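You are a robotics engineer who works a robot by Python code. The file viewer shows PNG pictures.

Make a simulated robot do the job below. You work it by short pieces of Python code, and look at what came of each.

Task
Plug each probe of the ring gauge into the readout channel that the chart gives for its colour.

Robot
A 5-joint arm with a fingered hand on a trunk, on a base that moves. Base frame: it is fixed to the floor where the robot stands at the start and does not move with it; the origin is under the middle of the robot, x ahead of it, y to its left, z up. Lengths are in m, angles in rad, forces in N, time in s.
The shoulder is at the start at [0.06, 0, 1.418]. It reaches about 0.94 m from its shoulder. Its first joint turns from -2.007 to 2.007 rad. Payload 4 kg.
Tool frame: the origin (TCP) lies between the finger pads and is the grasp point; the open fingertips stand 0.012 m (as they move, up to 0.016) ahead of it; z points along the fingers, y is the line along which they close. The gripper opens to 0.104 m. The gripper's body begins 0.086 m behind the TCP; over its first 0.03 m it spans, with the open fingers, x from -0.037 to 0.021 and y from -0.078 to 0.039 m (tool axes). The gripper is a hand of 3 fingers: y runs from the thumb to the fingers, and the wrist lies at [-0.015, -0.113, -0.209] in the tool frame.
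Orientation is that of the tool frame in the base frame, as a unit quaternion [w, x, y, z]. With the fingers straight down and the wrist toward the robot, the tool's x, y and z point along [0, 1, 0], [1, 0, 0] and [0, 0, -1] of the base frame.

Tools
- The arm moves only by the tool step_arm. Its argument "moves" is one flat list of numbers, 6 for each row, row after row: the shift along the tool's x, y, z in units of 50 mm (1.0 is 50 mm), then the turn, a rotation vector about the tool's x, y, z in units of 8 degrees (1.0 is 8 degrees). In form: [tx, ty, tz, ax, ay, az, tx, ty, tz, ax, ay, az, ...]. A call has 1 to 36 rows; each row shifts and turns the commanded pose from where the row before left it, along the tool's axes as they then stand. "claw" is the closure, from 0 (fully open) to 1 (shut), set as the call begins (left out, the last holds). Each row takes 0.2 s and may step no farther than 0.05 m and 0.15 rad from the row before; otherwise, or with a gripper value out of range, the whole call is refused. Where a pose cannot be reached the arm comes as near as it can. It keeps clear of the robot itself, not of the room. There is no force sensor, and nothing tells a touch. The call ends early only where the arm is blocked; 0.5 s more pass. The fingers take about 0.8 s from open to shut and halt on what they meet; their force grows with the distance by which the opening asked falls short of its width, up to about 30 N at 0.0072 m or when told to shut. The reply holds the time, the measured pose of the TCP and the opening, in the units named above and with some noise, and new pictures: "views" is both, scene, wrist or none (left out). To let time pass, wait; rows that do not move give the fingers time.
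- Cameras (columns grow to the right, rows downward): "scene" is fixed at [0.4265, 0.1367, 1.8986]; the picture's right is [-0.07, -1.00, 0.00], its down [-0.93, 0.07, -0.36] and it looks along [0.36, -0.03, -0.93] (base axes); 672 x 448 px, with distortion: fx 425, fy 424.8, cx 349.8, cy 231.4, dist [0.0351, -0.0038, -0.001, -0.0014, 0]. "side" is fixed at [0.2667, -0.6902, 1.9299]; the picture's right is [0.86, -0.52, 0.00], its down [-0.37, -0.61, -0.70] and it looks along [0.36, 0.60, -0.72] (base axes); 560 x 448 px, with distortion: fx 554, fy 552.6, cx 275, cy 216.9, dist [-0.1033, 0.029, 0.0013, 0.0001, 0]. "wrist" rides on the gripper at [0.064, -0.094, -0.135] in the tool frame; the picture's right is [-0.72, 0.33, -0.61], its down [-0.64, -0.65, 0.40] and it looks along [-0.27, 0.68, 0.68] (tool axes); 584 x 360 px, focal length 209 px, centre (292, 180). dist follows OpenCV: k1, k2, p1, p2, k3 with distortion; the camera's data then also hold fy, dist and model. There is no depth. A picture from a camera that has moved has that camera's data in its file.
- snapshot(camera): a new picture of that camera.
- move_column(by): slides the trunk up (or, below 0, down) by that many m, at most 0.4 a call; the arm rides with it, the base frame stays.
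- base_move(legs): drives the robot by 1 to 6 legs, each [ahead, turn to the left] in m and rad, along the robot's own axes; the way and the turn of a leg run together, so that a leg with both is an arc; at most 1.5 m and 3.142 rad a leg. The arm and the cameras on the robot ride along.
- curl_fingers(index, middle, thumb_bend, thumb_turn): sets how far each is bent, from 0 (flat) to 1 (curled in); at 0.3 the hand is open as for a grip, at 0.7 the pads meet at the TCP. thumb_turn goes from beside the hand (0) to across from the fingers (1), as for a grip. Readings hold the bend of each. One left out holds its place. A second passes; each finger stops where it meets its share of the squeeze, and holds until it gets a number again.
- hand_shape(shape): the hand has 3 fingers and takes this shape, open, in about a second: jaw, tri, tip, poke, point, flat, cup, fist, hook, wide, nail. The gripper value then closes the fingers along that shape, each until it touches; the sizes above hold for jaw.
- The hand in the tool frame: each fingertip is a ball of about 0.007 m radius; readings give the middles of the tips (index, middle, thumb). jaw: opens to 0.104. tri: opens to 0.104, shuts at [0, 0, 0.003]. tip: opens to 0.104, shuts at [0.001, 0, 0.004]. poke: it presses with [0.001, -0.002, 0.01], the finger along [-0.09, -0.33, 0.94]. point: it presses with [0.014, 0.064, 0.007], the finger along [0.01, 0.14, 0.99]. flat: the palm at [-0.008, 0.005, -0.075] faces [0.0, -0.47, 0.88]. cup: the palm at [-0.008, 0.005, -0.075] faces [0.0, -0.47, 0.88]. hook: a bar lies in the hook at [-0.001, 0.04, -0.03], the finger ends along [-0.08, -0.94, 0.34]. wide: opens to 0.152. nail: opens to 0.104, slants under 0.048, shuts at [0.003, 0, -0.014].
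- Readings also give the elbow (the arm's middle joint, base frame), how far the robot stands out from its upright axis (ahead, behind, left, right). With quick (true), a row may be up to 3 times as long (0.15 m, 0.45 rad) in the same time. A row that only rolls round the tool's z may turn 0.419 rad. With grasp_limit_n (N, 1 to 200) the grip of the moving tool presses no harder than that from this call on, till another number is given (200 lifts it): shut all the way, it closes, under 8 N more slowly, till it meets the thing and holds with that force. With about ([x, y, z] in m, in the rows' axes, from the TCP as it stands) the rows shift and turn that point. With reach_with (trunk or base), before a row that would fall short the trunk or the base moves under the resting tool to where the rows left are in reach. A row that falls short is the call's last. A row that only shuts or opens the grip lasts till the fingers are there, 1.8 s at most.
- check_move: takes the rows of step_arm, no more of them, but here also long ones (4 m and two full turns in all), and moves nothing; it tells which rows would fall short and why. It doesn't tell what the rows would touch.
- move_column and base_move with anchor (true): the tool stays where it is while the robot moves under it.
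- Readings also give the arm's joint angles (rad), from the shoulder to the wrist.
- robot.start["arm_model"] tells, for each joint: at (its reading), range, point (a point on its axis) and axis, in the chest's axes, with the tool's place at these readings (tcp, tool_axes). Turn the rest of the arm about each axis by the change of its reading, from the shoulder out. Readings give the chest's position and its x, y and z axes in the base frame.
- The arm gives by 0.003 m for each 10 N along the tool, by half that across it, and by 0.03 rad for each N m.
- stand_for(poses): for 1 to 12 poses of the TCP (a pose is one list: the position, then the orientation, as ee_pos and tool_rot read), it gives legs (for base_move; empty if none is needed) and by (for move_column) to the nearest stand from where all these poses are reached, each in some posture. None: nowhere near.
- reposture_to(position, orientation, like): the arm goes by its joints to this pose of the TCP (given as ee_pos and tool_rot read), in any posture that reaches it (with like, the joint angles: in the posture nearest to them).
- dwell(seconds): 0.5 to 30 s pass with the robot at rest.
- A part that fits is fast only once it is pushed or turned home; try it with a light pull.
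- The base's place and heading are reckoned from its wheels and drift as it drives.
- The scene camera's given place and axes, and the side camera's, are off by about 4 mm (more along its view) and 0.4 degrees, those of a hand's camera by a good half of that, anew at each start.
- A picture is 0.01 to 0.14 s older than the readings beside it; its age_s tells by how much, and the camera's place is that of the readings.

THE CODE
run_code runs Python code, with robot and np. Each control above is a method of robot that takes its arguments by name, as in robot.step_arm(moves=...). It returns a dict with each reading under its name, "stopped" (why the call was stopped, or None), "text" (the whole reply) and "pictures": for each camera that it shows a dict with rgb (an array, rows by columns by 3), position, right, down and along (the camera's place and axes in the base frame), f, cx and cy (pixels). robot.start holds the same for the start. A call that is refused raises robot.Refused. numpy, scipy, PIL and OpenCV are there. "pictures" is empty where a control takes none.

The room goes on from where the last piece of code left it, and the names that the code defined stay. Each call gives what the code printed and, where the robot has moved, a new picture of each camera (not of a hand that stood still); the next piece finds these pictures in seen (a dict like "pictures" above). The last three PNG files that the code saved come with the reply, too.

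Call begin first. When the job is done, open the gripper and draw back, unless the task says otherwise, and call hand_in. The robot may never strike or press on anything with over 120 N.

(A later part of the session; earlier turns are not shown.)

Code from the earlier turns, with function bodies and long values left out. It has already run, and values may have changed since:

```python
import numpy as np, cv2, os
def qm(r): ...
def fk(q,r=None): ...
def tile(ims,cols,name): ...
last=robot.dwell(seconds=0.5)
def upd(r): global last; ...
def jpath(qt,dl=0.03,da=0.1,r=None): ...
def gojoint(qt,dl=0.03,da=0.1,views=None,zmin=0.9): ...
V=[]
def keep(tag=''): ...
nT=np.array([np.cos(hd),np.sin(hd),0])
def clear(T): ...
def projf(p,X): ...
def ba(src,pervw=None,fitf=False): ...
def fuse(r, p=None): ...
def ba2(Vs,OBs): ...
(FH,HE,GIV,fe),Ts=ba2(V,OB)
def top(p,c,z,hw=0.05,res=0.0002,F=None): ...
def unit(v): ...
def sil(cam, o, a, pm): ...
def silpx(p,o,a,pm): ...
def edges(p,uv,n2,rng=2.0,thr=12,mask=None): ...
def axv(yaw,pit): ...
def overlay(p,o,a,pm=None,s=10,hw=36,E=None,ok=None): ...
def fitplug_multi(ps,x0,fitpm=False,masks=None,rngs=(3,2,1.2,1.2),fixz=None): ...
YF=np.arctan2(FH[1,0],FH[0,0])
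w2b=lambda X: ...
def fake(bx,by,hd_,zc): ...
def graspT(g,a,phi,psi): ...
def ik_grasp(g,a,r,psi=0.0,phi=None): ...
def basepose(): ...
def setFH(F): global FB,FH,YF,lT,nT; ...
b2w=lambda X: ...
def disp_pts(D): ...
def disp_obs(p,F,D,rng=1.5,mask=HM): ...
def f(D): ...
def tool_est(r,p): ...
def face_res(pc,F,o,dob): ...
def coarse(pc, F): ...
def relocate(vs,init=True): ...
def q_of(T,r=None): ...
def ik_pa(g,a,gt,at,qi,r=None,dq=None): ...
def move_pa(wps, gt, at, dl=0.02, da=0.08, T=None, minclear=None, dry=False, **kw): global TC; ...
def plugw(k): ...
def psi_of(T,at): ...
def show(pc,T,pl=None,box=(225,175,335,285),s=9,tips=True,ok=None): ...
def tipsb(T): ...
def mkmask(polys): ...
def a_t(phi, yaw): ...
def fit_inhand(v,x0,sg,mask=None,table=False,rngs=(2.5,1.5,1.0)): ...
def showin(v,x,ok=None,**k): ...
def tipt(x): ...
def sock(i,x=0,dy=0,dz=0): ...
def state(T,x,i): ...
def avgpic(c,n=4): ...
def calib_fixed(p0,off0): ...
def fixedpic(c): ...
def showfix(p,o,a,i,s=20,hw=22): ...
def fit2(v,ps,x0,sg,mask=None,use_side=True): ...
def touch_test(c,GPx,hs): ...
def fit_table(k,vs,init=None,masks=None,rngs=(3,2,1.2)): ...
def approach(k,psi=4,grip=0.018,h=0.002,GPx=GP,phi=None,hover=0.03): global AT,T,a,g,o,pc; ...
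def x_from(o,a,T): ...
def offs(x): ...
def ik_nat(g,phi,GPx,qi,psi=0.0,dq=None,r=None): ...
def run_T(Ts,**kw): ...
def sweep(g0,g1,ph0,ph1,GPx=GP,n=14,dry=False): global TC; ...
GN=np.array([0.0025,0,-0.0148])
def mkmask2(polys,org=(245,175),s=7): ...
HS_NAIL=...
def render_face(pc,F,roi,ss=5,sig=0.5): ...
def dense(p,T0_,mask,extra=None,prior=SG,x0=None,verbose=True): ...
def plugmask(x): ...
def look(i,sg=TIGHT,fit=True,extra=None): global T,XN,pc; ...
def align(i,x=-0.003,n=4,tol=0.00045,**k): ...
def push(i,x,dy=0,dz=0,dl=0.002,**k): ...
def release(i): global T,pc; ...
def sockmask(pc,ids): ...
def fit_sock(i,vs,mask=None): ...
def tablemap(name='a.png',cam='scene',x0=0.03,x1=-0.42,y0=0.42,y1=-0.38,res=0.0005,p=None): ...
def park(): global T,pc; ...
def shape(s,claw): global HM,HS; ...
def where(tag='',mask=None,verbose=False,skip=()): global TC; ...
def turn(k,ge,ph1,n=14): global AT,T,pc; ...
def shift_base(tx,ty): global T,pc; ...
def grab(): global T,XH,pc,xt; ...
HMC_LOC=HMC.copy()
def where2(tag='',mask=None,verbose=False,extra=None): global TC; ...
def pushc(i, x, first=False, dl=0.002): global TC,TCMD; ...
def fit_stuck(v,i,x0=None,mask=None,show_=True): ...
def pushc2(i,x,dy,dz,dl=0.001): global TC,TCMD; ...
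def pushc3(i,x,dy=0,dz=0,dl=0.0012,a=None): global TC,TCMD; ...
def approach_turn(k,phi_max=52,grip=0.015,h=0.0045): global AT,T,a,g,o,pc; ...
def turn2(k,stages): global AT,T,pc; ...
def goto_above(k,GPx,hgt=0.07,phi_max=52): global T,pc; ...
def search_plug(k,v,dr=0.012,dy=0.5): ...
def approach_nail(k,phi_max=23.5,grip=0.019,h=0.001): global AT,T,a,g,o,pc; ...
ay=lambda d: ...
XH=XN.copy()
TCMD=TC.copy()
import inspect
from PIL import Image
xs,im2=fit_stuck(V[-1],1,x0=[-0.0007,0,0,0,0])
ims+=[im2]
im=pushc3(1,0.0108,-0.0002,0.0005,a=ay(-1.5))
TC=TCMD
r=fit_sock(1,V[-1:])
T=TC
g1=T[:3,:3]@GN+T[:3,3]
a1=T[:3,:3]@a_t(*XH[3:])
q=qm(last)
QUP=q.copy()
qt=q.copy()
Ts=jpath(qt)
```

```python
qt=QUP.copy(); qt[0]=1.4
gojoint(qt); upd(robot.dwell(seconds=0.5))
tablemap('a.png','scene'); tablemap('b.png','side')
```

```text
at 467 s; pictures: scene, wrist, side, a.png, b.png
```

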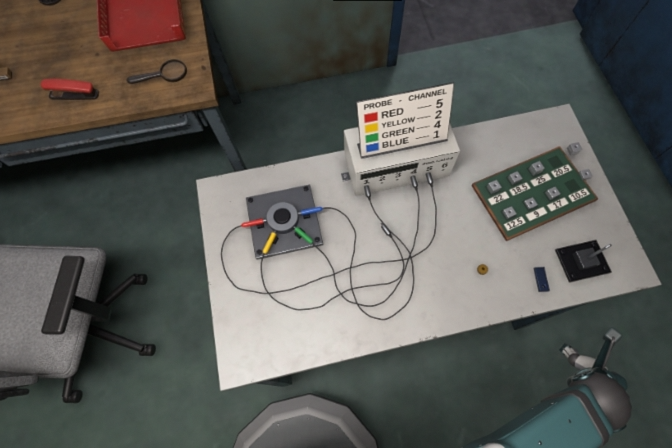

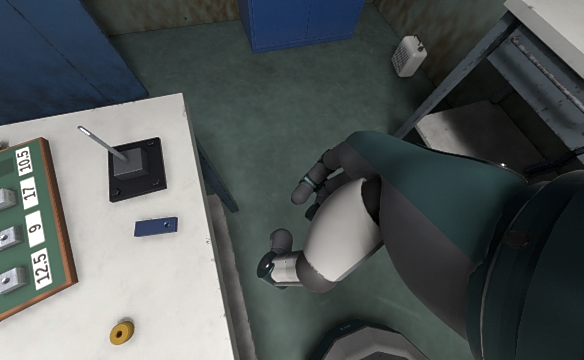

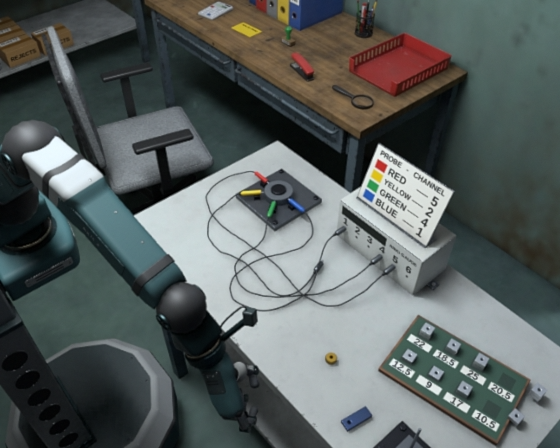

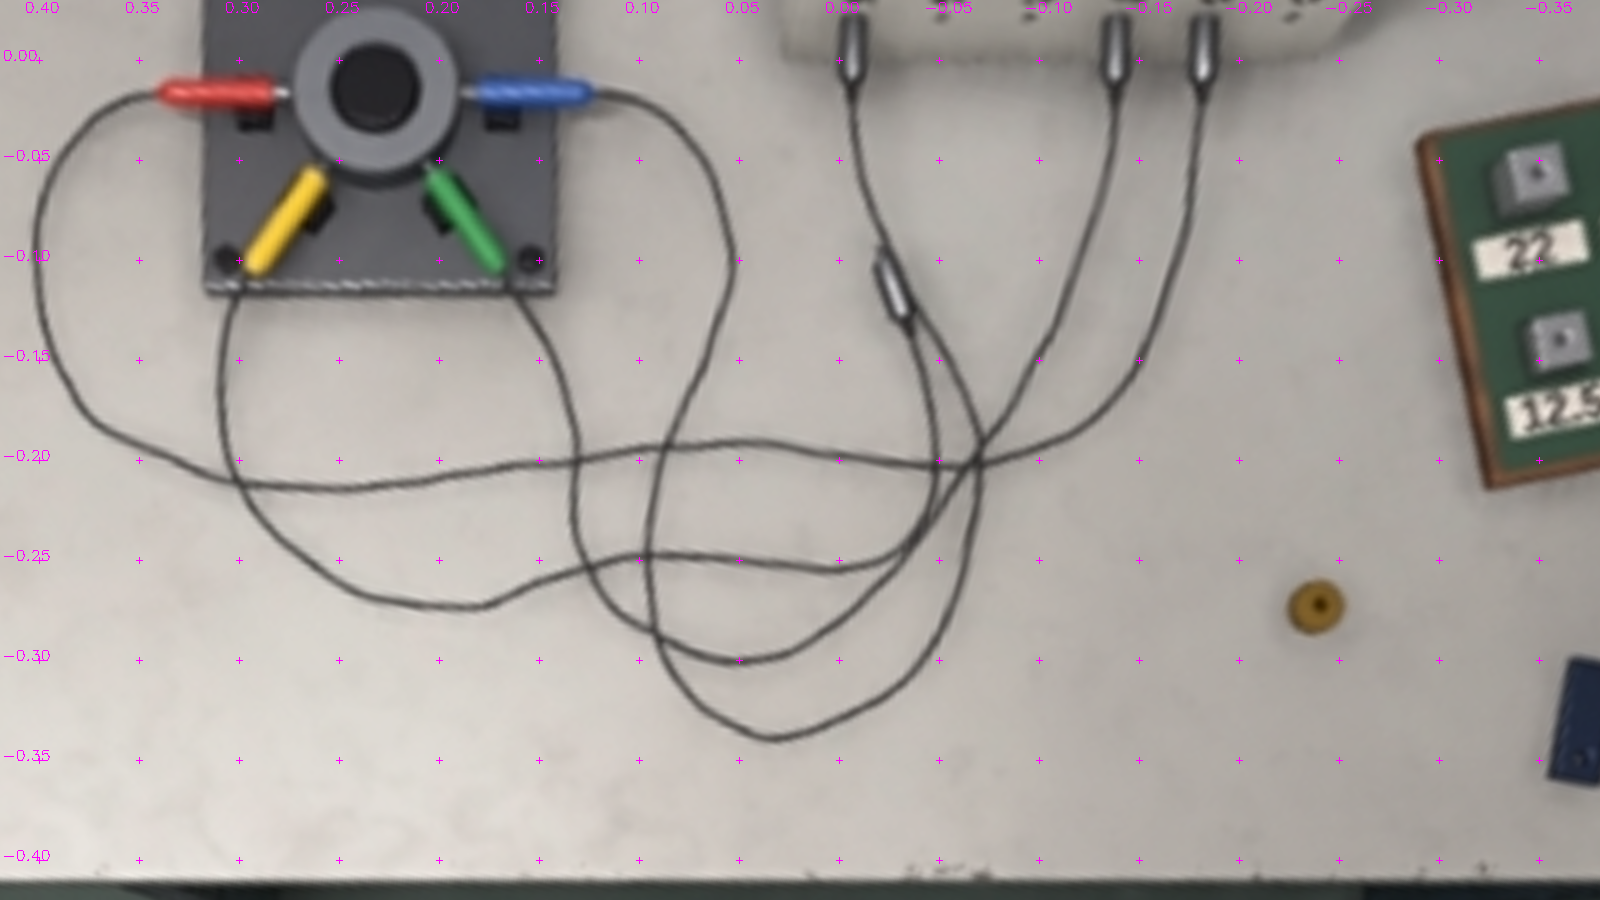

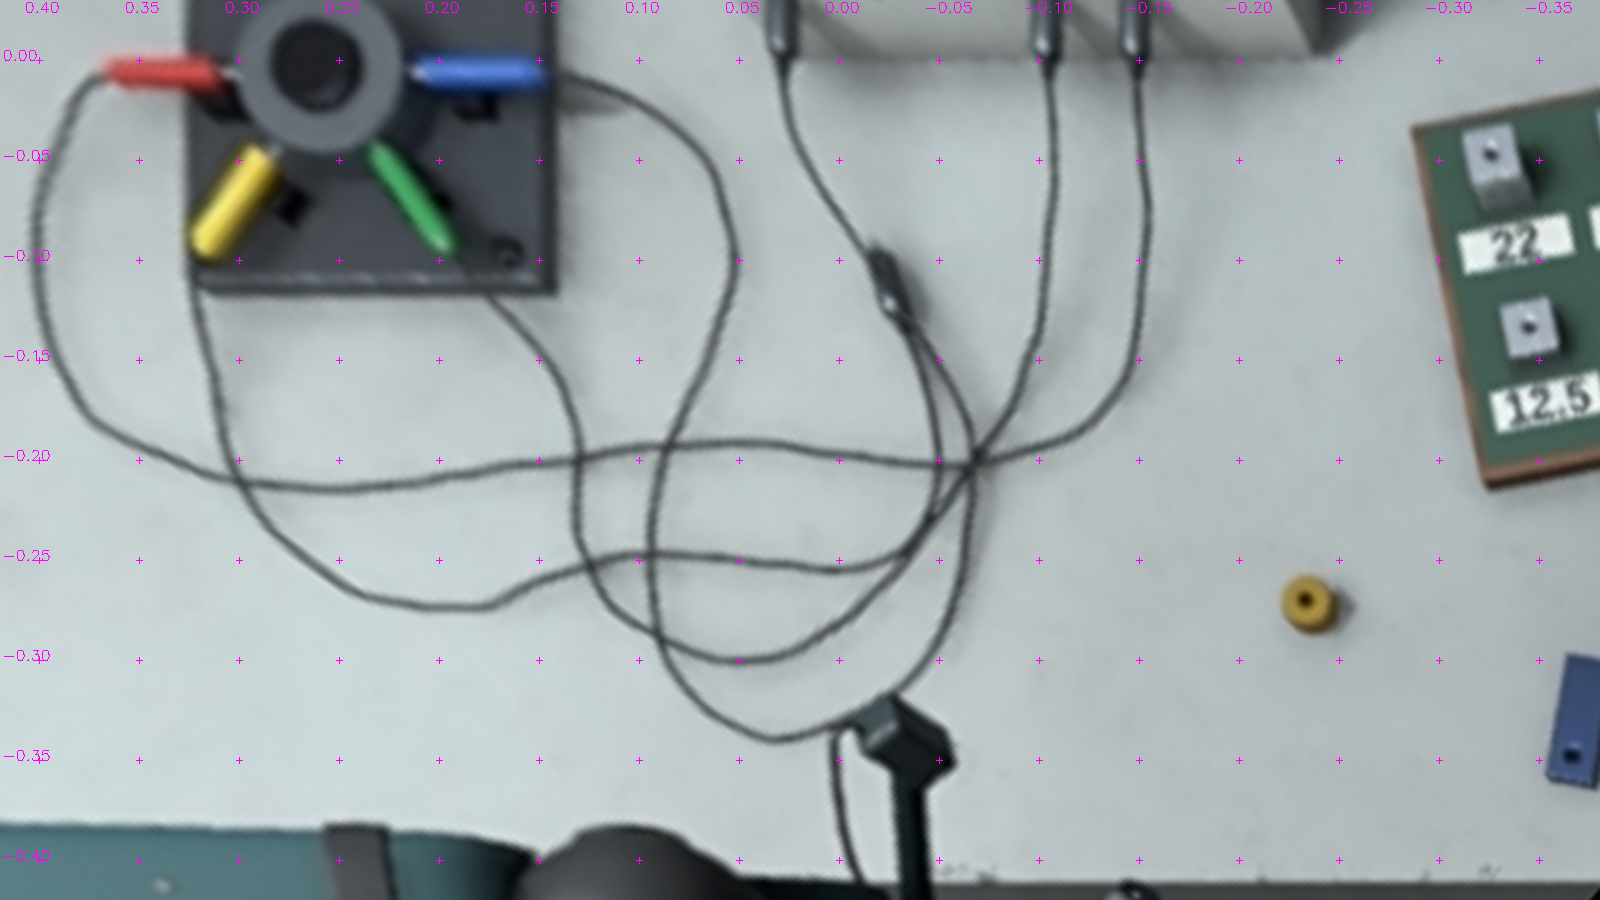

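```python
PS=fixedpic('scene'); PD=fixedpic('side')
def prof(p,x,z,ys):
    Pw=np.c_[np.full(len(ys),x),ys,np.full(len(ys),z)]@FH[:3,:3].T+FH[:3,3]; uv=projf(p,Pw).astype(np.float32)
    g_=p['rgb'].astype(np.float32).mean(2)
    return cv2.remap(g_,uv[None,:,0],uv[None,:,1],cv2.INTER_CUBIC)[0]
ys=np.arange(-0.085,0.04,0.0005); zs=np.arange(-0.05,0.008,0.0005)
ims=[]
for x in [-0.05,-0.06,-0.07,-0.08,-0.09,-0.10,-0.12,-0.14,-0.16,-0.18,-0.22,-0.24]:
    A=np.array([prof(PS,x,z,ys) for z in zs]); B=np.array([prof(PD,x,z,ys) for z in zs])
    A=1-A/np.median(A); B=1-B/np.median(B); S=np.clip(A,0,1)*np.clip(B,0,1)
    k=np.unravel_index(S.argmax(),S.shape); print(x,'y',ys[k[1]].round(4),'z',zs[k[0]].round(4),S.max().round(2))
    im=np.clip(np.dstack([A,B,S*2])*400,0,255).astype(np.uint8)[::-1,::-1]
    im=cv2.resize(im,None,fx=2,fy=2); cv2.putText(im,str(x),(5,20),0,0.6,(255,255,255),1); ims.append(im)
tile(ims,3,'a.png')
# hand spheres at the yellow grasp
o,a=plugw('Y'); g=o-0.019*a
q,yw,e=ik_nat(g,np.radians(23.5),GN,QUP); print('nat yaw',np.degrees(yw-YF),q,e)
Tg=fk(q); c=np.array([w2b(Tg[:3,:3]@h[:3]+Tg[:3,3]) for h in HS_NAIL])
for ci,h in zip(c,HS_NAIL):
    if ci[2]-h[3]<-0.005: print((ci*1000).round(0),h[3])
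for y in (-0.03,-0.05,-0.07):
  for x in (-0.09,-0.12,-0.15):
    q,yw,e=ik_nat(b2w([x,y,-0.0435]),np.radians(23.5),GN,QUP); print(x,y,np.degrees(yw-YF).round(1),q.round(2),round(e,5))
```

```text
-0.05 y 0.0005 z -0.003 0.23
-0.06 y -0.001 z -0.0035 0.22
-0.07 y -0.0035 z -0.0065 0.18
-0.08 y -0.0075 z -0.011 0.23
-0.09 y -0.0125 z -0.0165 0.23
-0.1 y -0.0255 z -0.045 0.43
-0.12 y -0.033 z -0.042 0.54
-0.14 y -0.0355 z -0.042 0.38
-0.16 y -0.042 z -0.047 0.31
-0.18 y -0.0805 z -0.0485 0.34
-0.22 y -0.066 z -0.033 0.35
-0.24 y -0.036 z -0.049 0.47
nat yaw 22.841452443725686 [ 0.6774  0.9713  1.5608 -0.1396  0.6255] 6.730727086790012e-13
[-114.  -39.  -44.] 0.008
[-125.  -14.  -42.] 0.009
[-109.  -56.  -39.] 0.01
[-111.  -73.  -20.] 0.012
[-135.    9.  -36.] 0.011
[-128.  -59.  -34.] 0.011
[-142.  -54.    9.] 0.03
[-151.    2.   -2.] 0.022
-0.09 -0.03 24.2 [ 0.65  1.02  1.44 -0.07  0.63] 0.0
-0.12 -0.03 22.7 [ 0.68  0.97  1.56 -0.14  0.63] 0.0
-0.15 -0.03 21.0 [ 0.71  0.93  1.66 -0.2   0.63] 0.0
-0.09 -0.05 23.0 [ 0.68  1.05  1.39 -0.04  0.63] 0.0
-0.12 -0.05 21.4 [ 0.7   1.    1.5  -0.11  0.63] 0.0
-0.15 -0.05 19.7 [ 0.73  0.95  1.61 -0.17  0.63] 0.0
-0.09 -0.07 21.7 [ 0.7   1.08  1.32 -0.01  0.63] 0.0
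-0.12 -0.07 20.2 [ 0.72  1.02  1.44 -0.07  0.63] 0.0
-0.15 -0.07 18.5 [ 0.75  0.98  1.55 -0.13  0.63] 0.0
at 467 s; pictures: a.png
```

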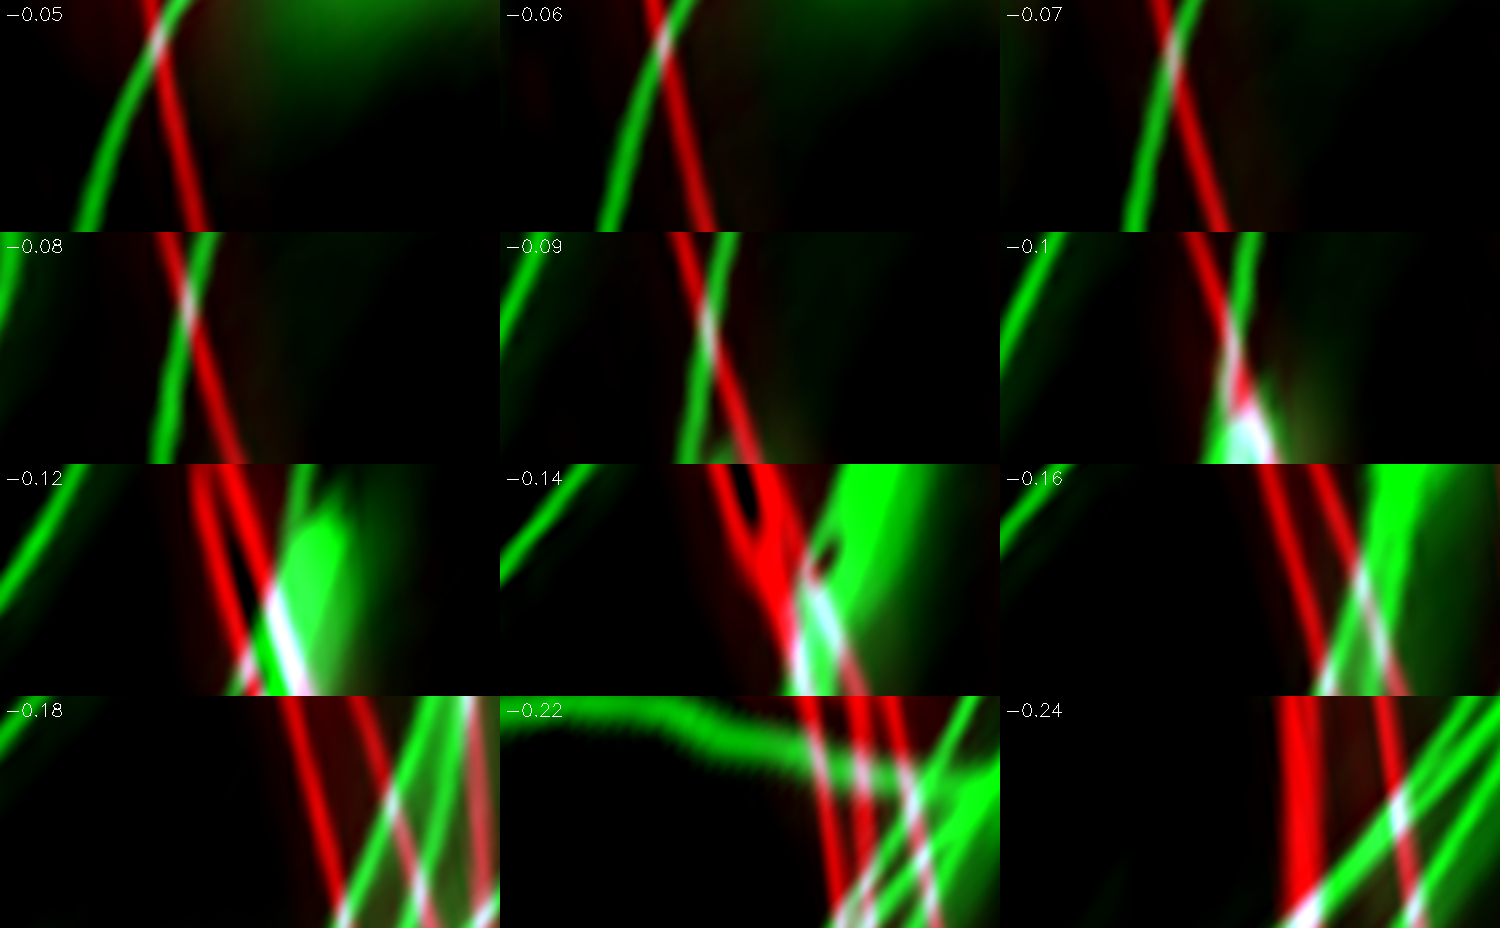

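```python
gojoint(QUP); upd(robot.dwell(seconds=0.5))
L=b2w([-0.08,-0.0075,-0.011]); AT=a_t(np.radians(23.5),0)
q,yw,e=ik_nat(L,np.radians(23.5),GN,QUP); Tg=fk(q); zt=Tg[:3,2]; ah=axv(yw,0); print(np.degrees(yw-YF),FH[:3,:3].T@zt,GN)
q1,e=ik_pa(L-0.06*zt,ah,GN,AT,q); print(q1,e,np.array([clear(t) for t in jpath(q1)]).min(0))
gojoint(q1,zmin=0.88); upd(robot.dwell(seconds=0.5)); T,pc=where('c')
move_pa([(L-0.015*zt,ah)],GN,AT,dl=0.015,minclear=(0.02,0.02,0.01)); upd(robot.dwell(seconds=0.5)); T,pc=where('c')
def markpts(pc,P,box=(200,150,380,330),s=5):
    im=cv2.resize(pc['rgb'][box[1]:box[3],box[0]:box[2]],None,fx=s,fy=s,interpolation=cv2.INTER_CUBIC)
    for u in projf(pc,np.array([b2w(p) for p in P])): cv2.circle(im,tuple(np.round((u-box[:2]+.5)*s-.5).astype(int)),3,(255,0,0),-1)
    return im
BL=[(-0.05,0.0005,-0.003),(-0.06,-0.001,-0.0035),(-0.07,-0.0035,-0.0065),(-0.08,-0.0075,-0.011),(-0.09,-0.0125,-0.0165)]
Image.fromarray(markpts(pc,BL)).save('a.png'); print((tipsb(T)*1000).round(1))
```

```text
26.17367070640128 [ 0.3579  0.1759 -0.9171] [ 0.0025  0.     -0.0148]
[ 0.6493  0.8005  1.6079 -0.0738  0.5835] 1.5712059712307554e-14 [0.079 0.114 0.086]
[[-74.4 -29.    1.4]
 [-94.3   9.5   2.5]]
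at 475 s; pictures: scene, wrist, side, a.png
```

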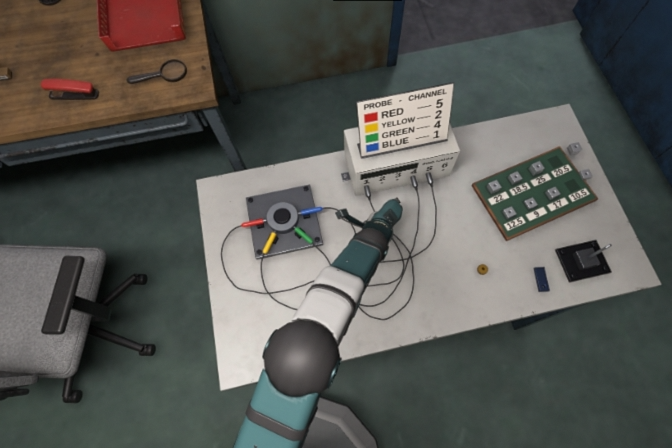

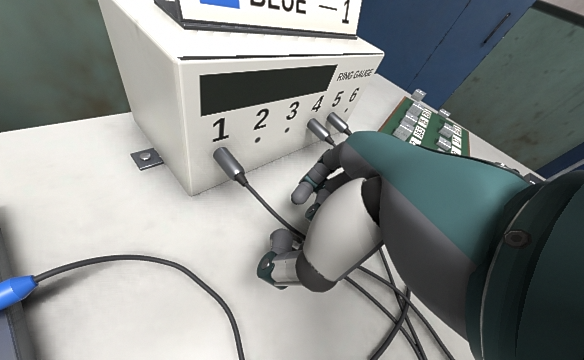

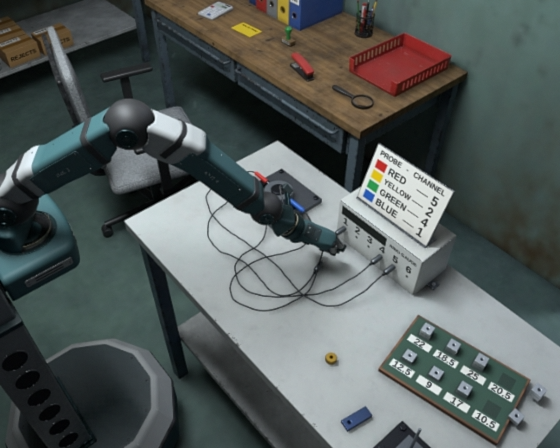

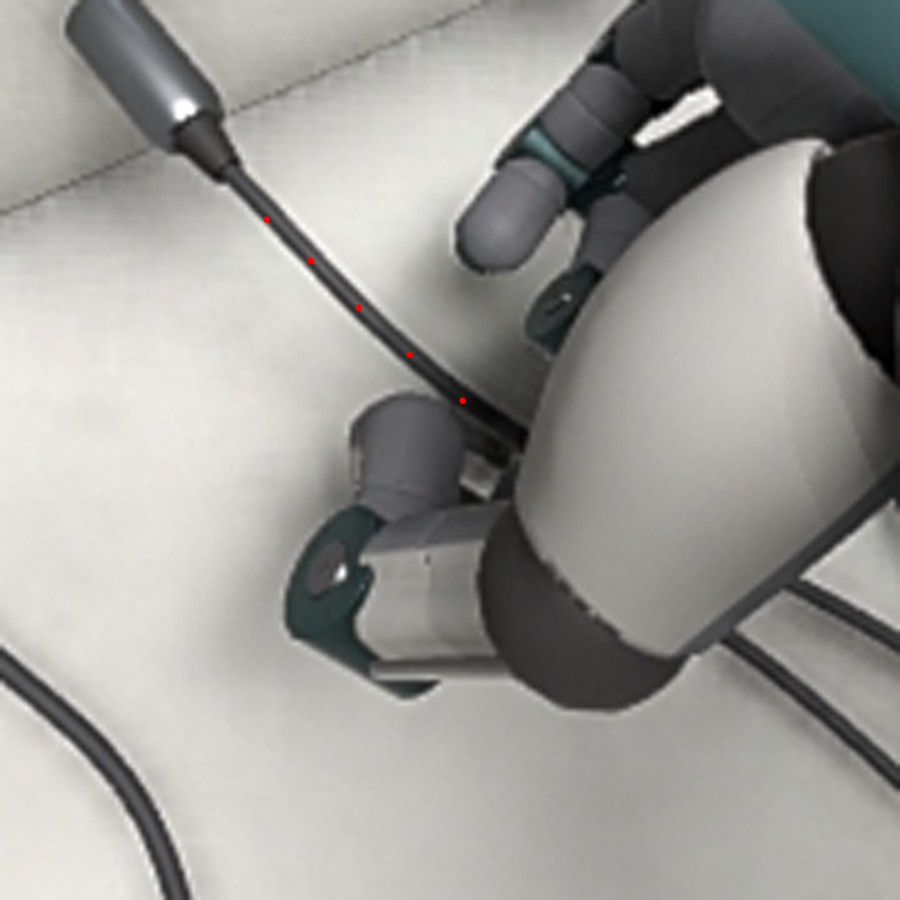

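```python
move_pa([(L+0.013*zt,ah)],GN,AT,dl=0.008,minclear=(0.02,0.02,0.01)); upd(robot.dwell(seconds=0.5)); T,pc=where('c'); ims=[markpts(pc,BL,s=4)]
upd(robot.step_arm(moves=[0]*12,claw=0.97,grasp_limit_n=4)); upd(robot.dwell(seconds=0.5)); print(last['gripper_width'],last['fingertips'])
T,pc=where('c',mask=HMC_LOC); ims.append(markpts(pc,BL,s=4)); tile(ims,2,'a.png'); print((tipsb(T)*1000).round(1))
```

```text
0.0041 [[0.0039, 0.0089, -0.0144], [-0.0092, -0.0043, -0.0469], [0.0022, -0.0088, -0.0145]]
[[-70.1 -12.1 -23. ]
 [-79.4   3.1 -23.4]]
at 479 s; pictures: scene, wrist, side, a.png
```

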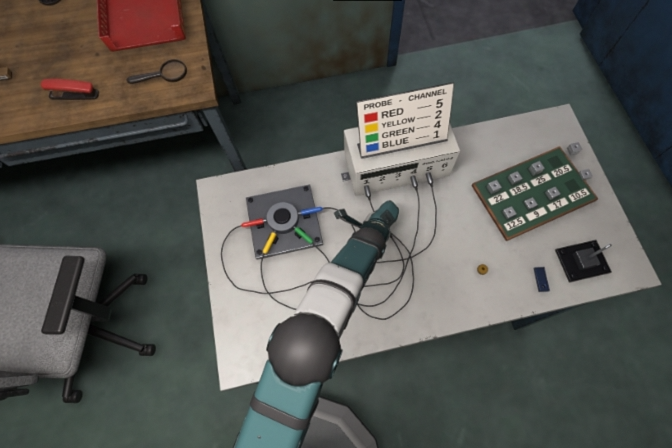

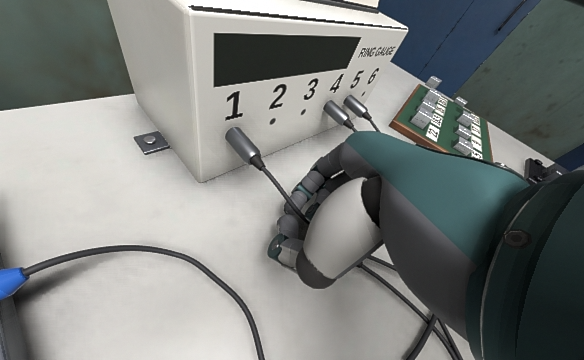

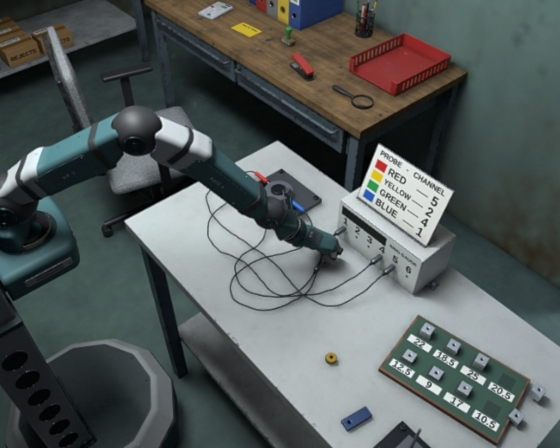

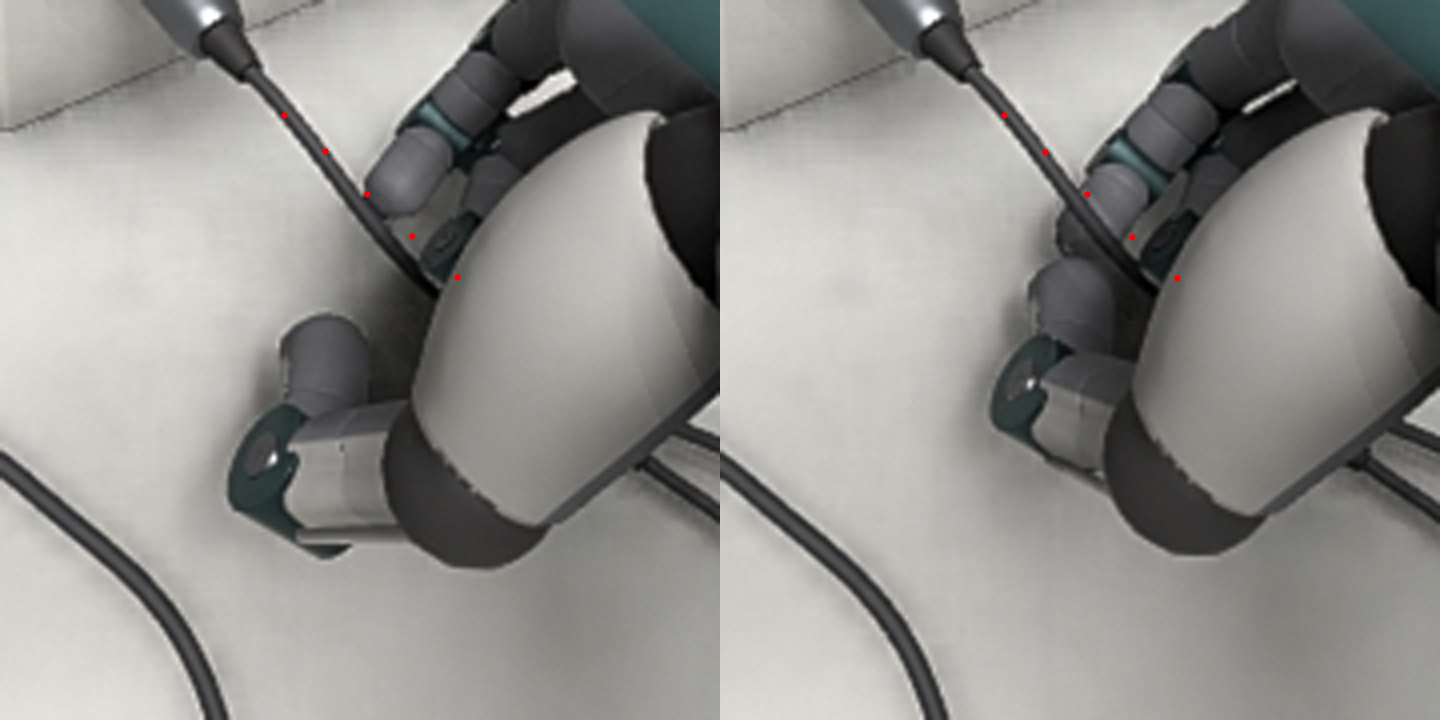

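```python
upd(robot.step_arm(moves=[0]*6,claw=1.0,grasp_limit_n=3)); print(last['gripper_width'],last['fingertips'])
def nat_to(pb,ph=23.5,n=8):
    g0=TC[:3,:3]@GN+TC[:3,3]; return sweep(g0,b2w(pb),np.radians(ph),np.radians(ph),GPx=GN,n=n)
nat_to([-0.09,0.002,-0.016],n=4); nat_to([-0.125,0.018,-0.014],n=6); upd(robot.dwell(seconds=0.5))
T,pc=where('c',mask=HMC_LOC); fit_sock(1,V[-1:]); Image.fromarray(markpts(pc,BL,box=(180,100,440,360),s=4)).save('a.png')
```

```text
0.0 [[0.0036, 0.0045, -0.0119], [-0.0092, -0.0043, -0.0469], [0.0026, -0.0057, -0.0143]]
end yaw 26.1 q [ 0.6167  0.9241  1.5525 -0.084   0.6279] clear [0.052 0.109 0.019]
end yaw 25.5 q [ 0.6284  0.8454  1.7183 -0.1709  0.6278] clear [0.067 0.12  0.026]
socket 1 plug front mm [-1.5   0.14  0.14] yaw,pitch [-4.7 -2.3] n 42
at 484 s; pictures: scene, wrist, side, a.png
```

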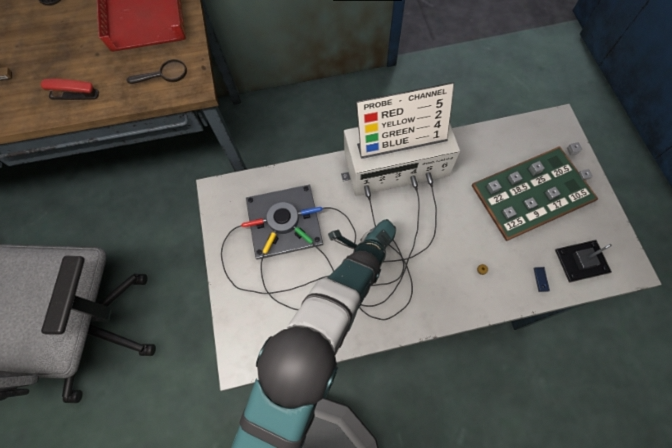

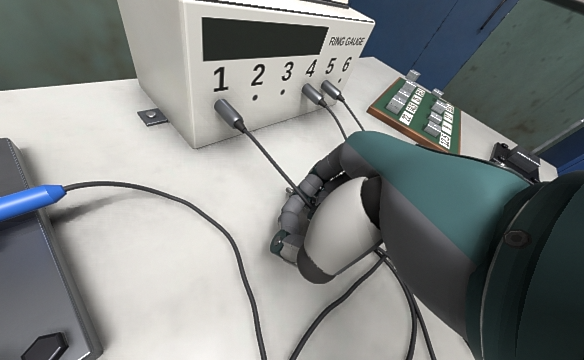

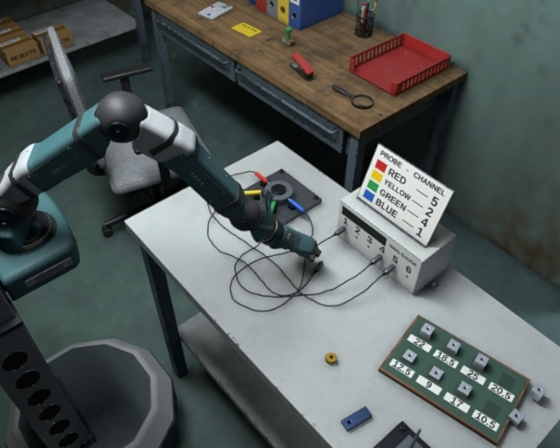

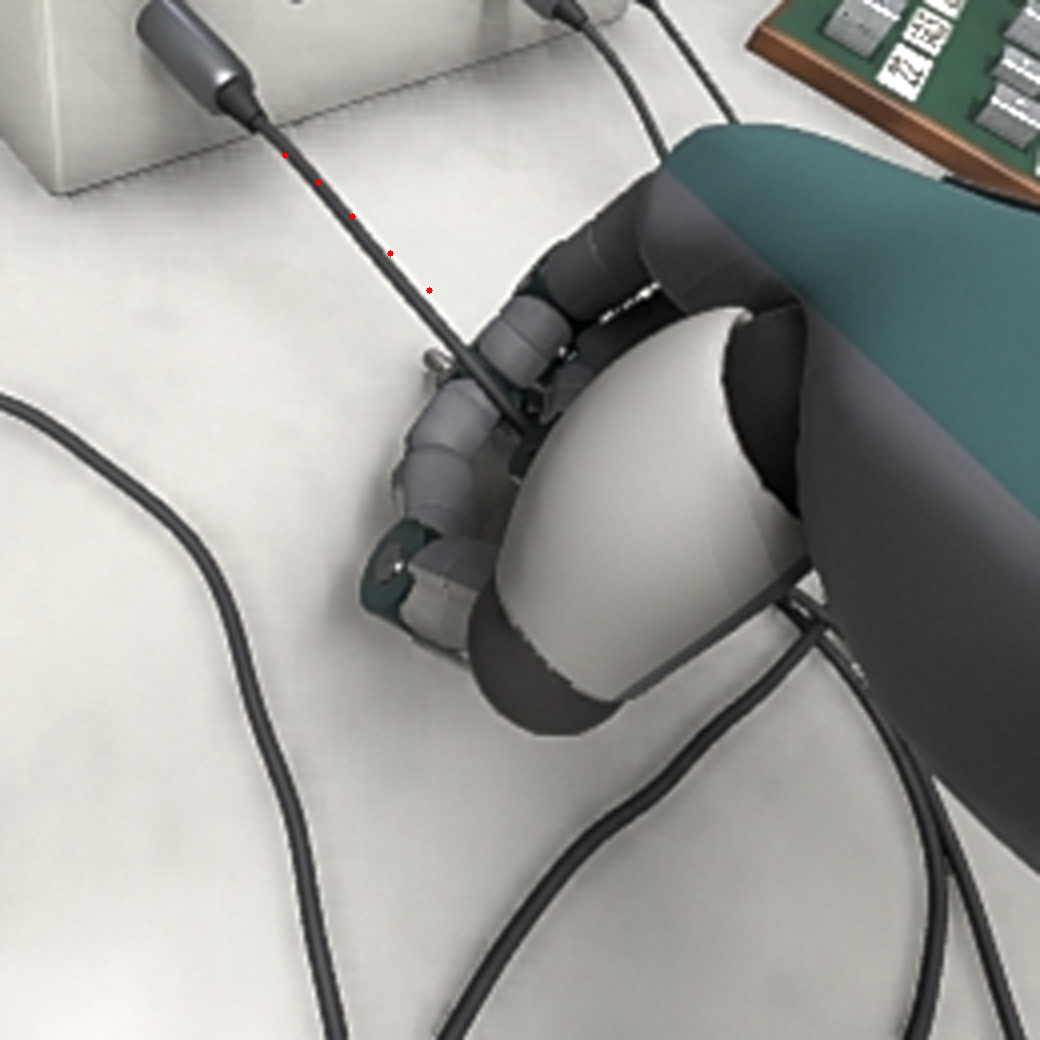

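```python
nat_to([-0.135,0.05,-0.014],n=7); upd(robot.dwell(seconds=0.5))
T,pc=where('c',mask=HMC_LOC); x1=fit_sock(1,V[-1:]); Image.fromarray(markpts(pc,BL,box=(180,80,440,360),s=4)).save('a.png')
tablemap('b.png','side',y0=0.25,y1=-0.25)
```

```text
end yaw 27.4 q [ 0.5963  0.7987  1.8232 -0.2294  0.6273] clear [0.103 0.151 0.028]
socket 1 plug front mm [-0.98 -0.2  -0.18] yaw,pitch [-4.6 -1.3] n 41
at 490 s; pictures: scene, wrist, side, a.png, b.png
```

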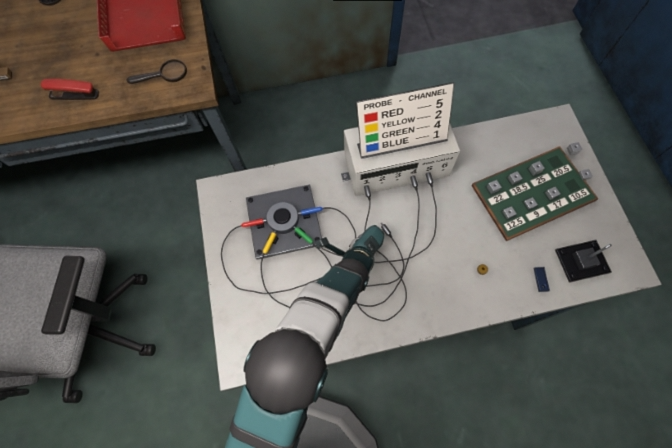

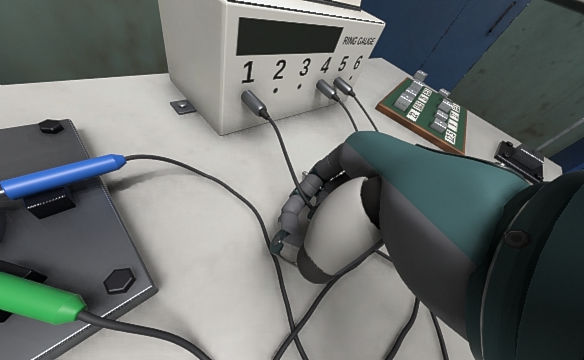

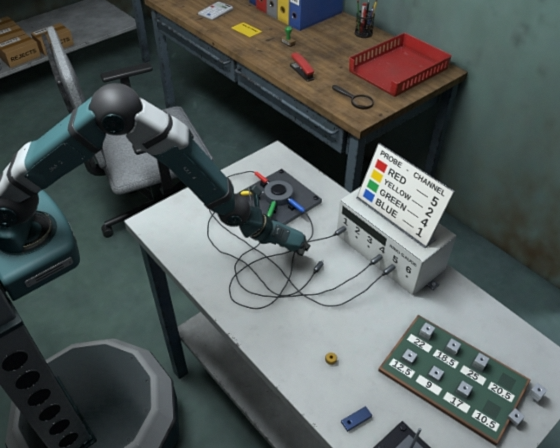

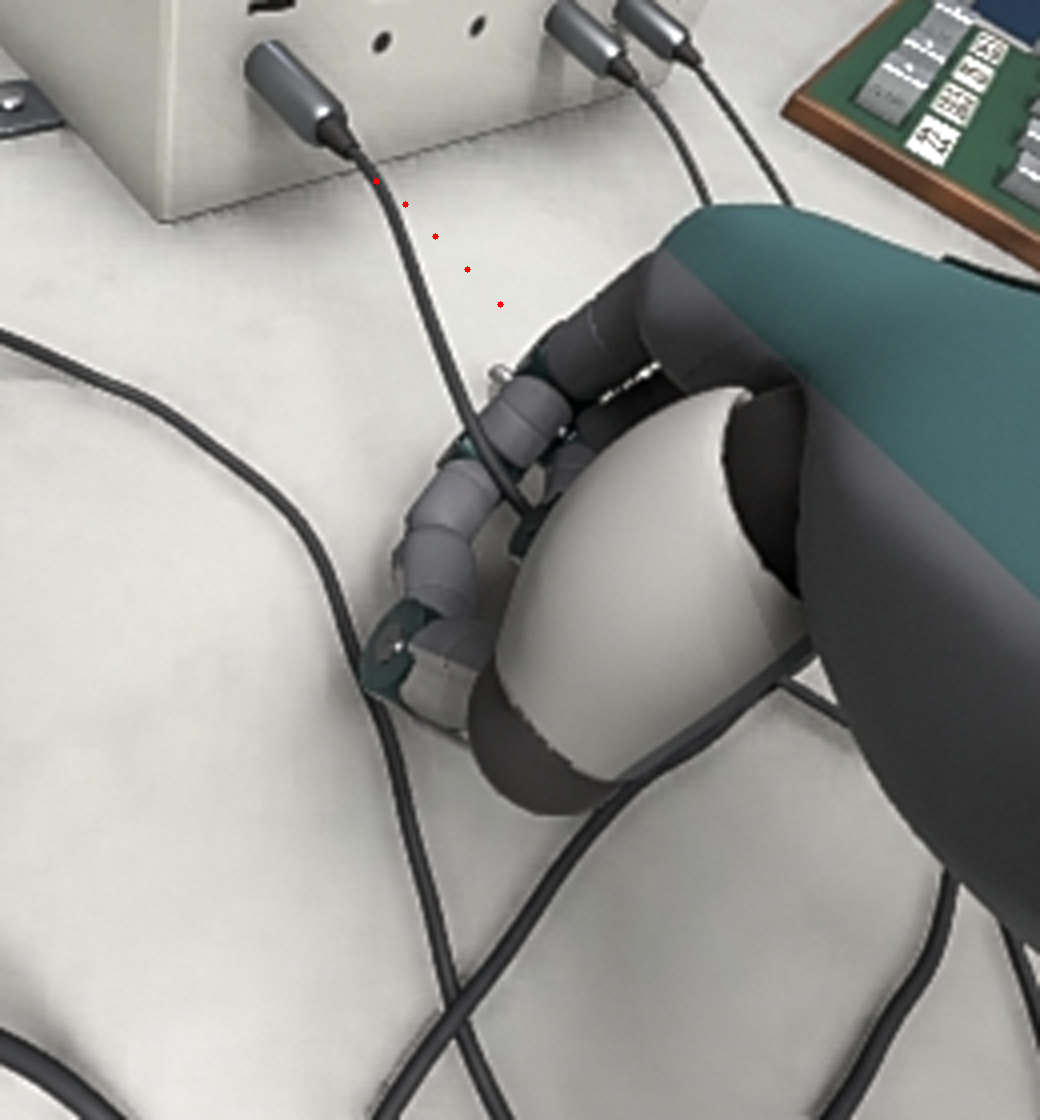

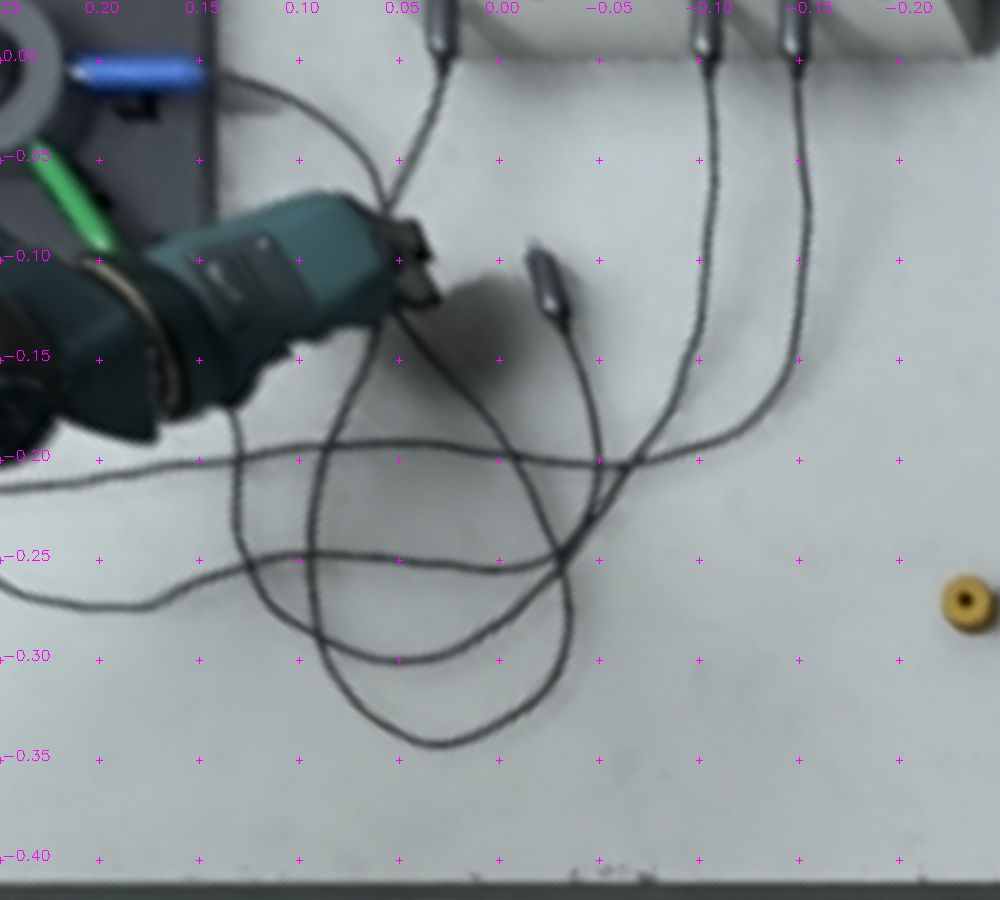

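```python
nat_to([-0.165,0.062,-0.016],n=7); nat_to([-0.185,0.066,-0.024],n=5); upd(robot.dwell(seconds=0.5))
T,pc=where('c',mask=HMC_LOC); x1=fit_sock(1,V[-1:]); ims=[markpts(pc,BL,box=(180,60,480,360),s=3)]
nat_to([-0.18,0.064,-0.030],n=2)
upd(robot.step_arm(moves=[0]*18,claw=0.62,grasp_limit_n=200)); upd(robot.dwell(seconds=0.5)); print(last['gripper_width'],last['fingertips'])
p=keep('x'); ims.append(cv2.resize(p['rgb'][60:360,180:480],None,fx=3,fy=3,interpolation=cv2.INTER_CUBIC)); tile(ims,2,'a.png')
```

```text
end yaw 26.7 q [ 0.6084  0.7516  1.9432 -0.3024  0.6267] clear [0.11  0.158 0.026]
end yaw 25.9 q [ 0.623   0.7438  2.0072 -0.3586  0.6267] clear [0.141 0.188 0.018]
socket 1 plug front mm [-0.62 -0.53 -0.2 ] yaw,pitch [-6.1 -1.3] n 37
end yaw 26.1 q [ 0.6204  0.7671  1.9834 -0.3581  0.6254] clear [0.157 0.207 0.012]
0.0405 [[0.001, 0.0271, -0.0135], [-0.0092, -0.0035, -0.0471], [0.0012, -0.0281, -0.015]]
at 501 s; pictures: scene, wrist, side, a.png
```

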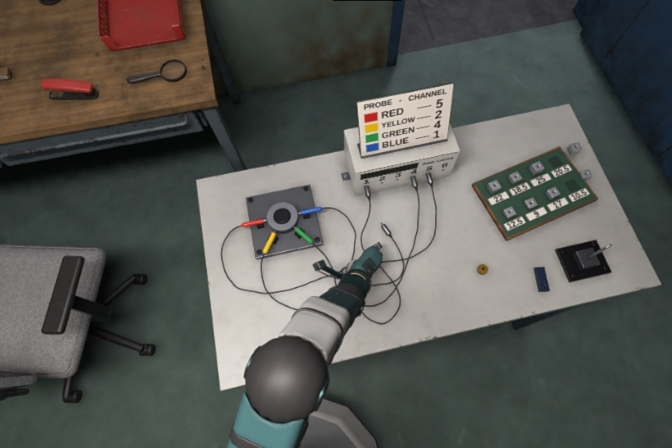

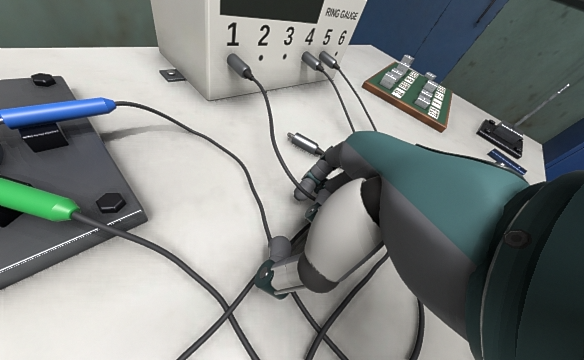

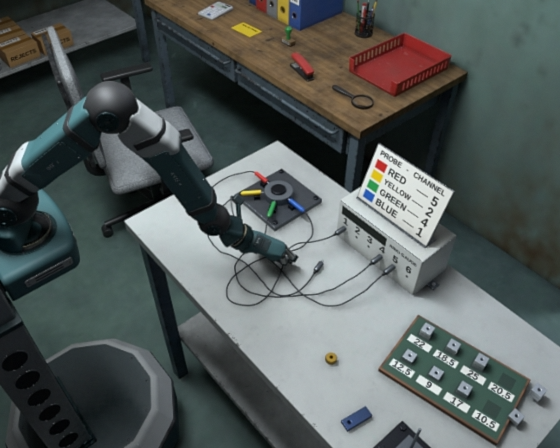

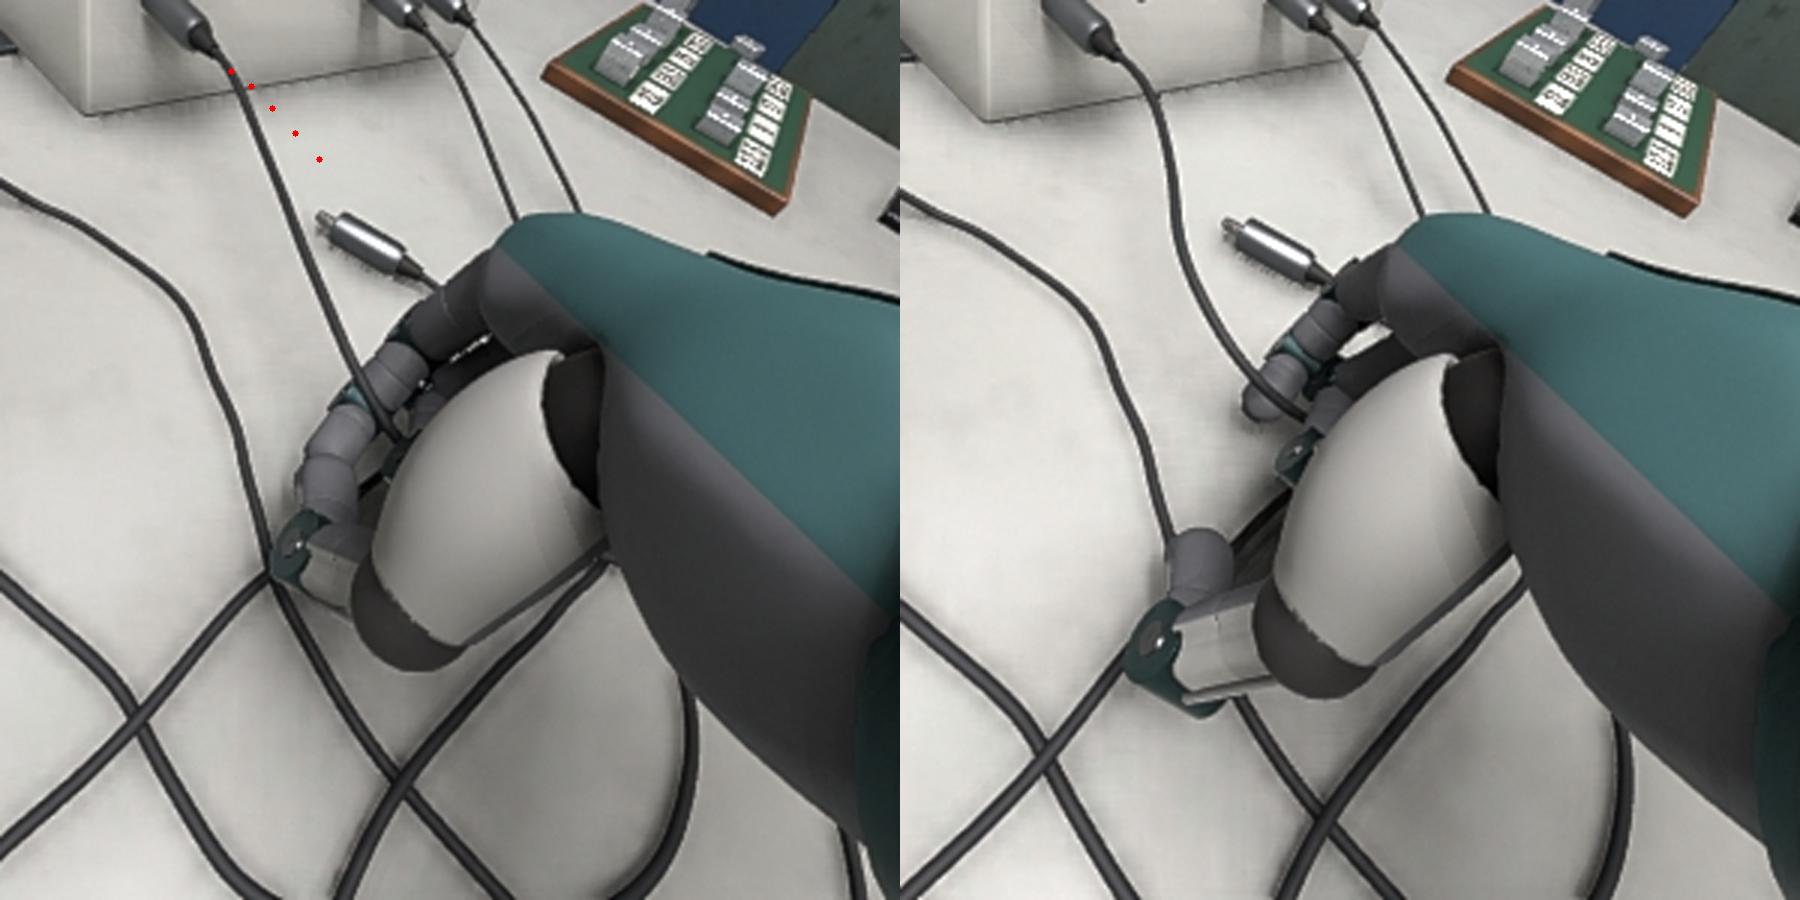

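```python
nat_to([-0.18,0.078,-0.014],n=4)
ims=[]
for c in (0.45,0.25):
    upd(robot.step_arm(moves=[0]*12,claw=c,grasp_limit_n=200)); upd(robot.dwell(seconds=0.5)); print(last['gripper_width'],last['fingertips'],(tipsb(TC)*1000).round(0).tolist())
    p=keep('x'); ims.append(cv2.resize(p['rgb'][60:360,180:480],None,fx=3,fy=3,interpolation=cv2.INTER_CUBIC))
tile(ims,2,'a.png')
```

```text
end yaw 27.3 q [ 0.6006  0.7145  2.0218 -0.3437  0.6254] clear [0.156 0.202 0.012]
0.0569 [[-0.0004, 0.0361, -0.0075], [-0.0092, -0.0035, -0.0471], [-0.0002, -0.0356, -0.008]] [[-163.0, 46.0, -22.0], [-196.0, 110.0, -21.0]]
0.0758 [[-0.0006, 0.0457, 0.0038], [-0.0092, -0.0035, -0.0471], [-0.0004, -0.0473, 0.003]] [[-155.0, 39.0, -32.0], [-198.0, 122.0, -31.0]]
at 506 s; pictures: scene, wrist, side, a.png
```

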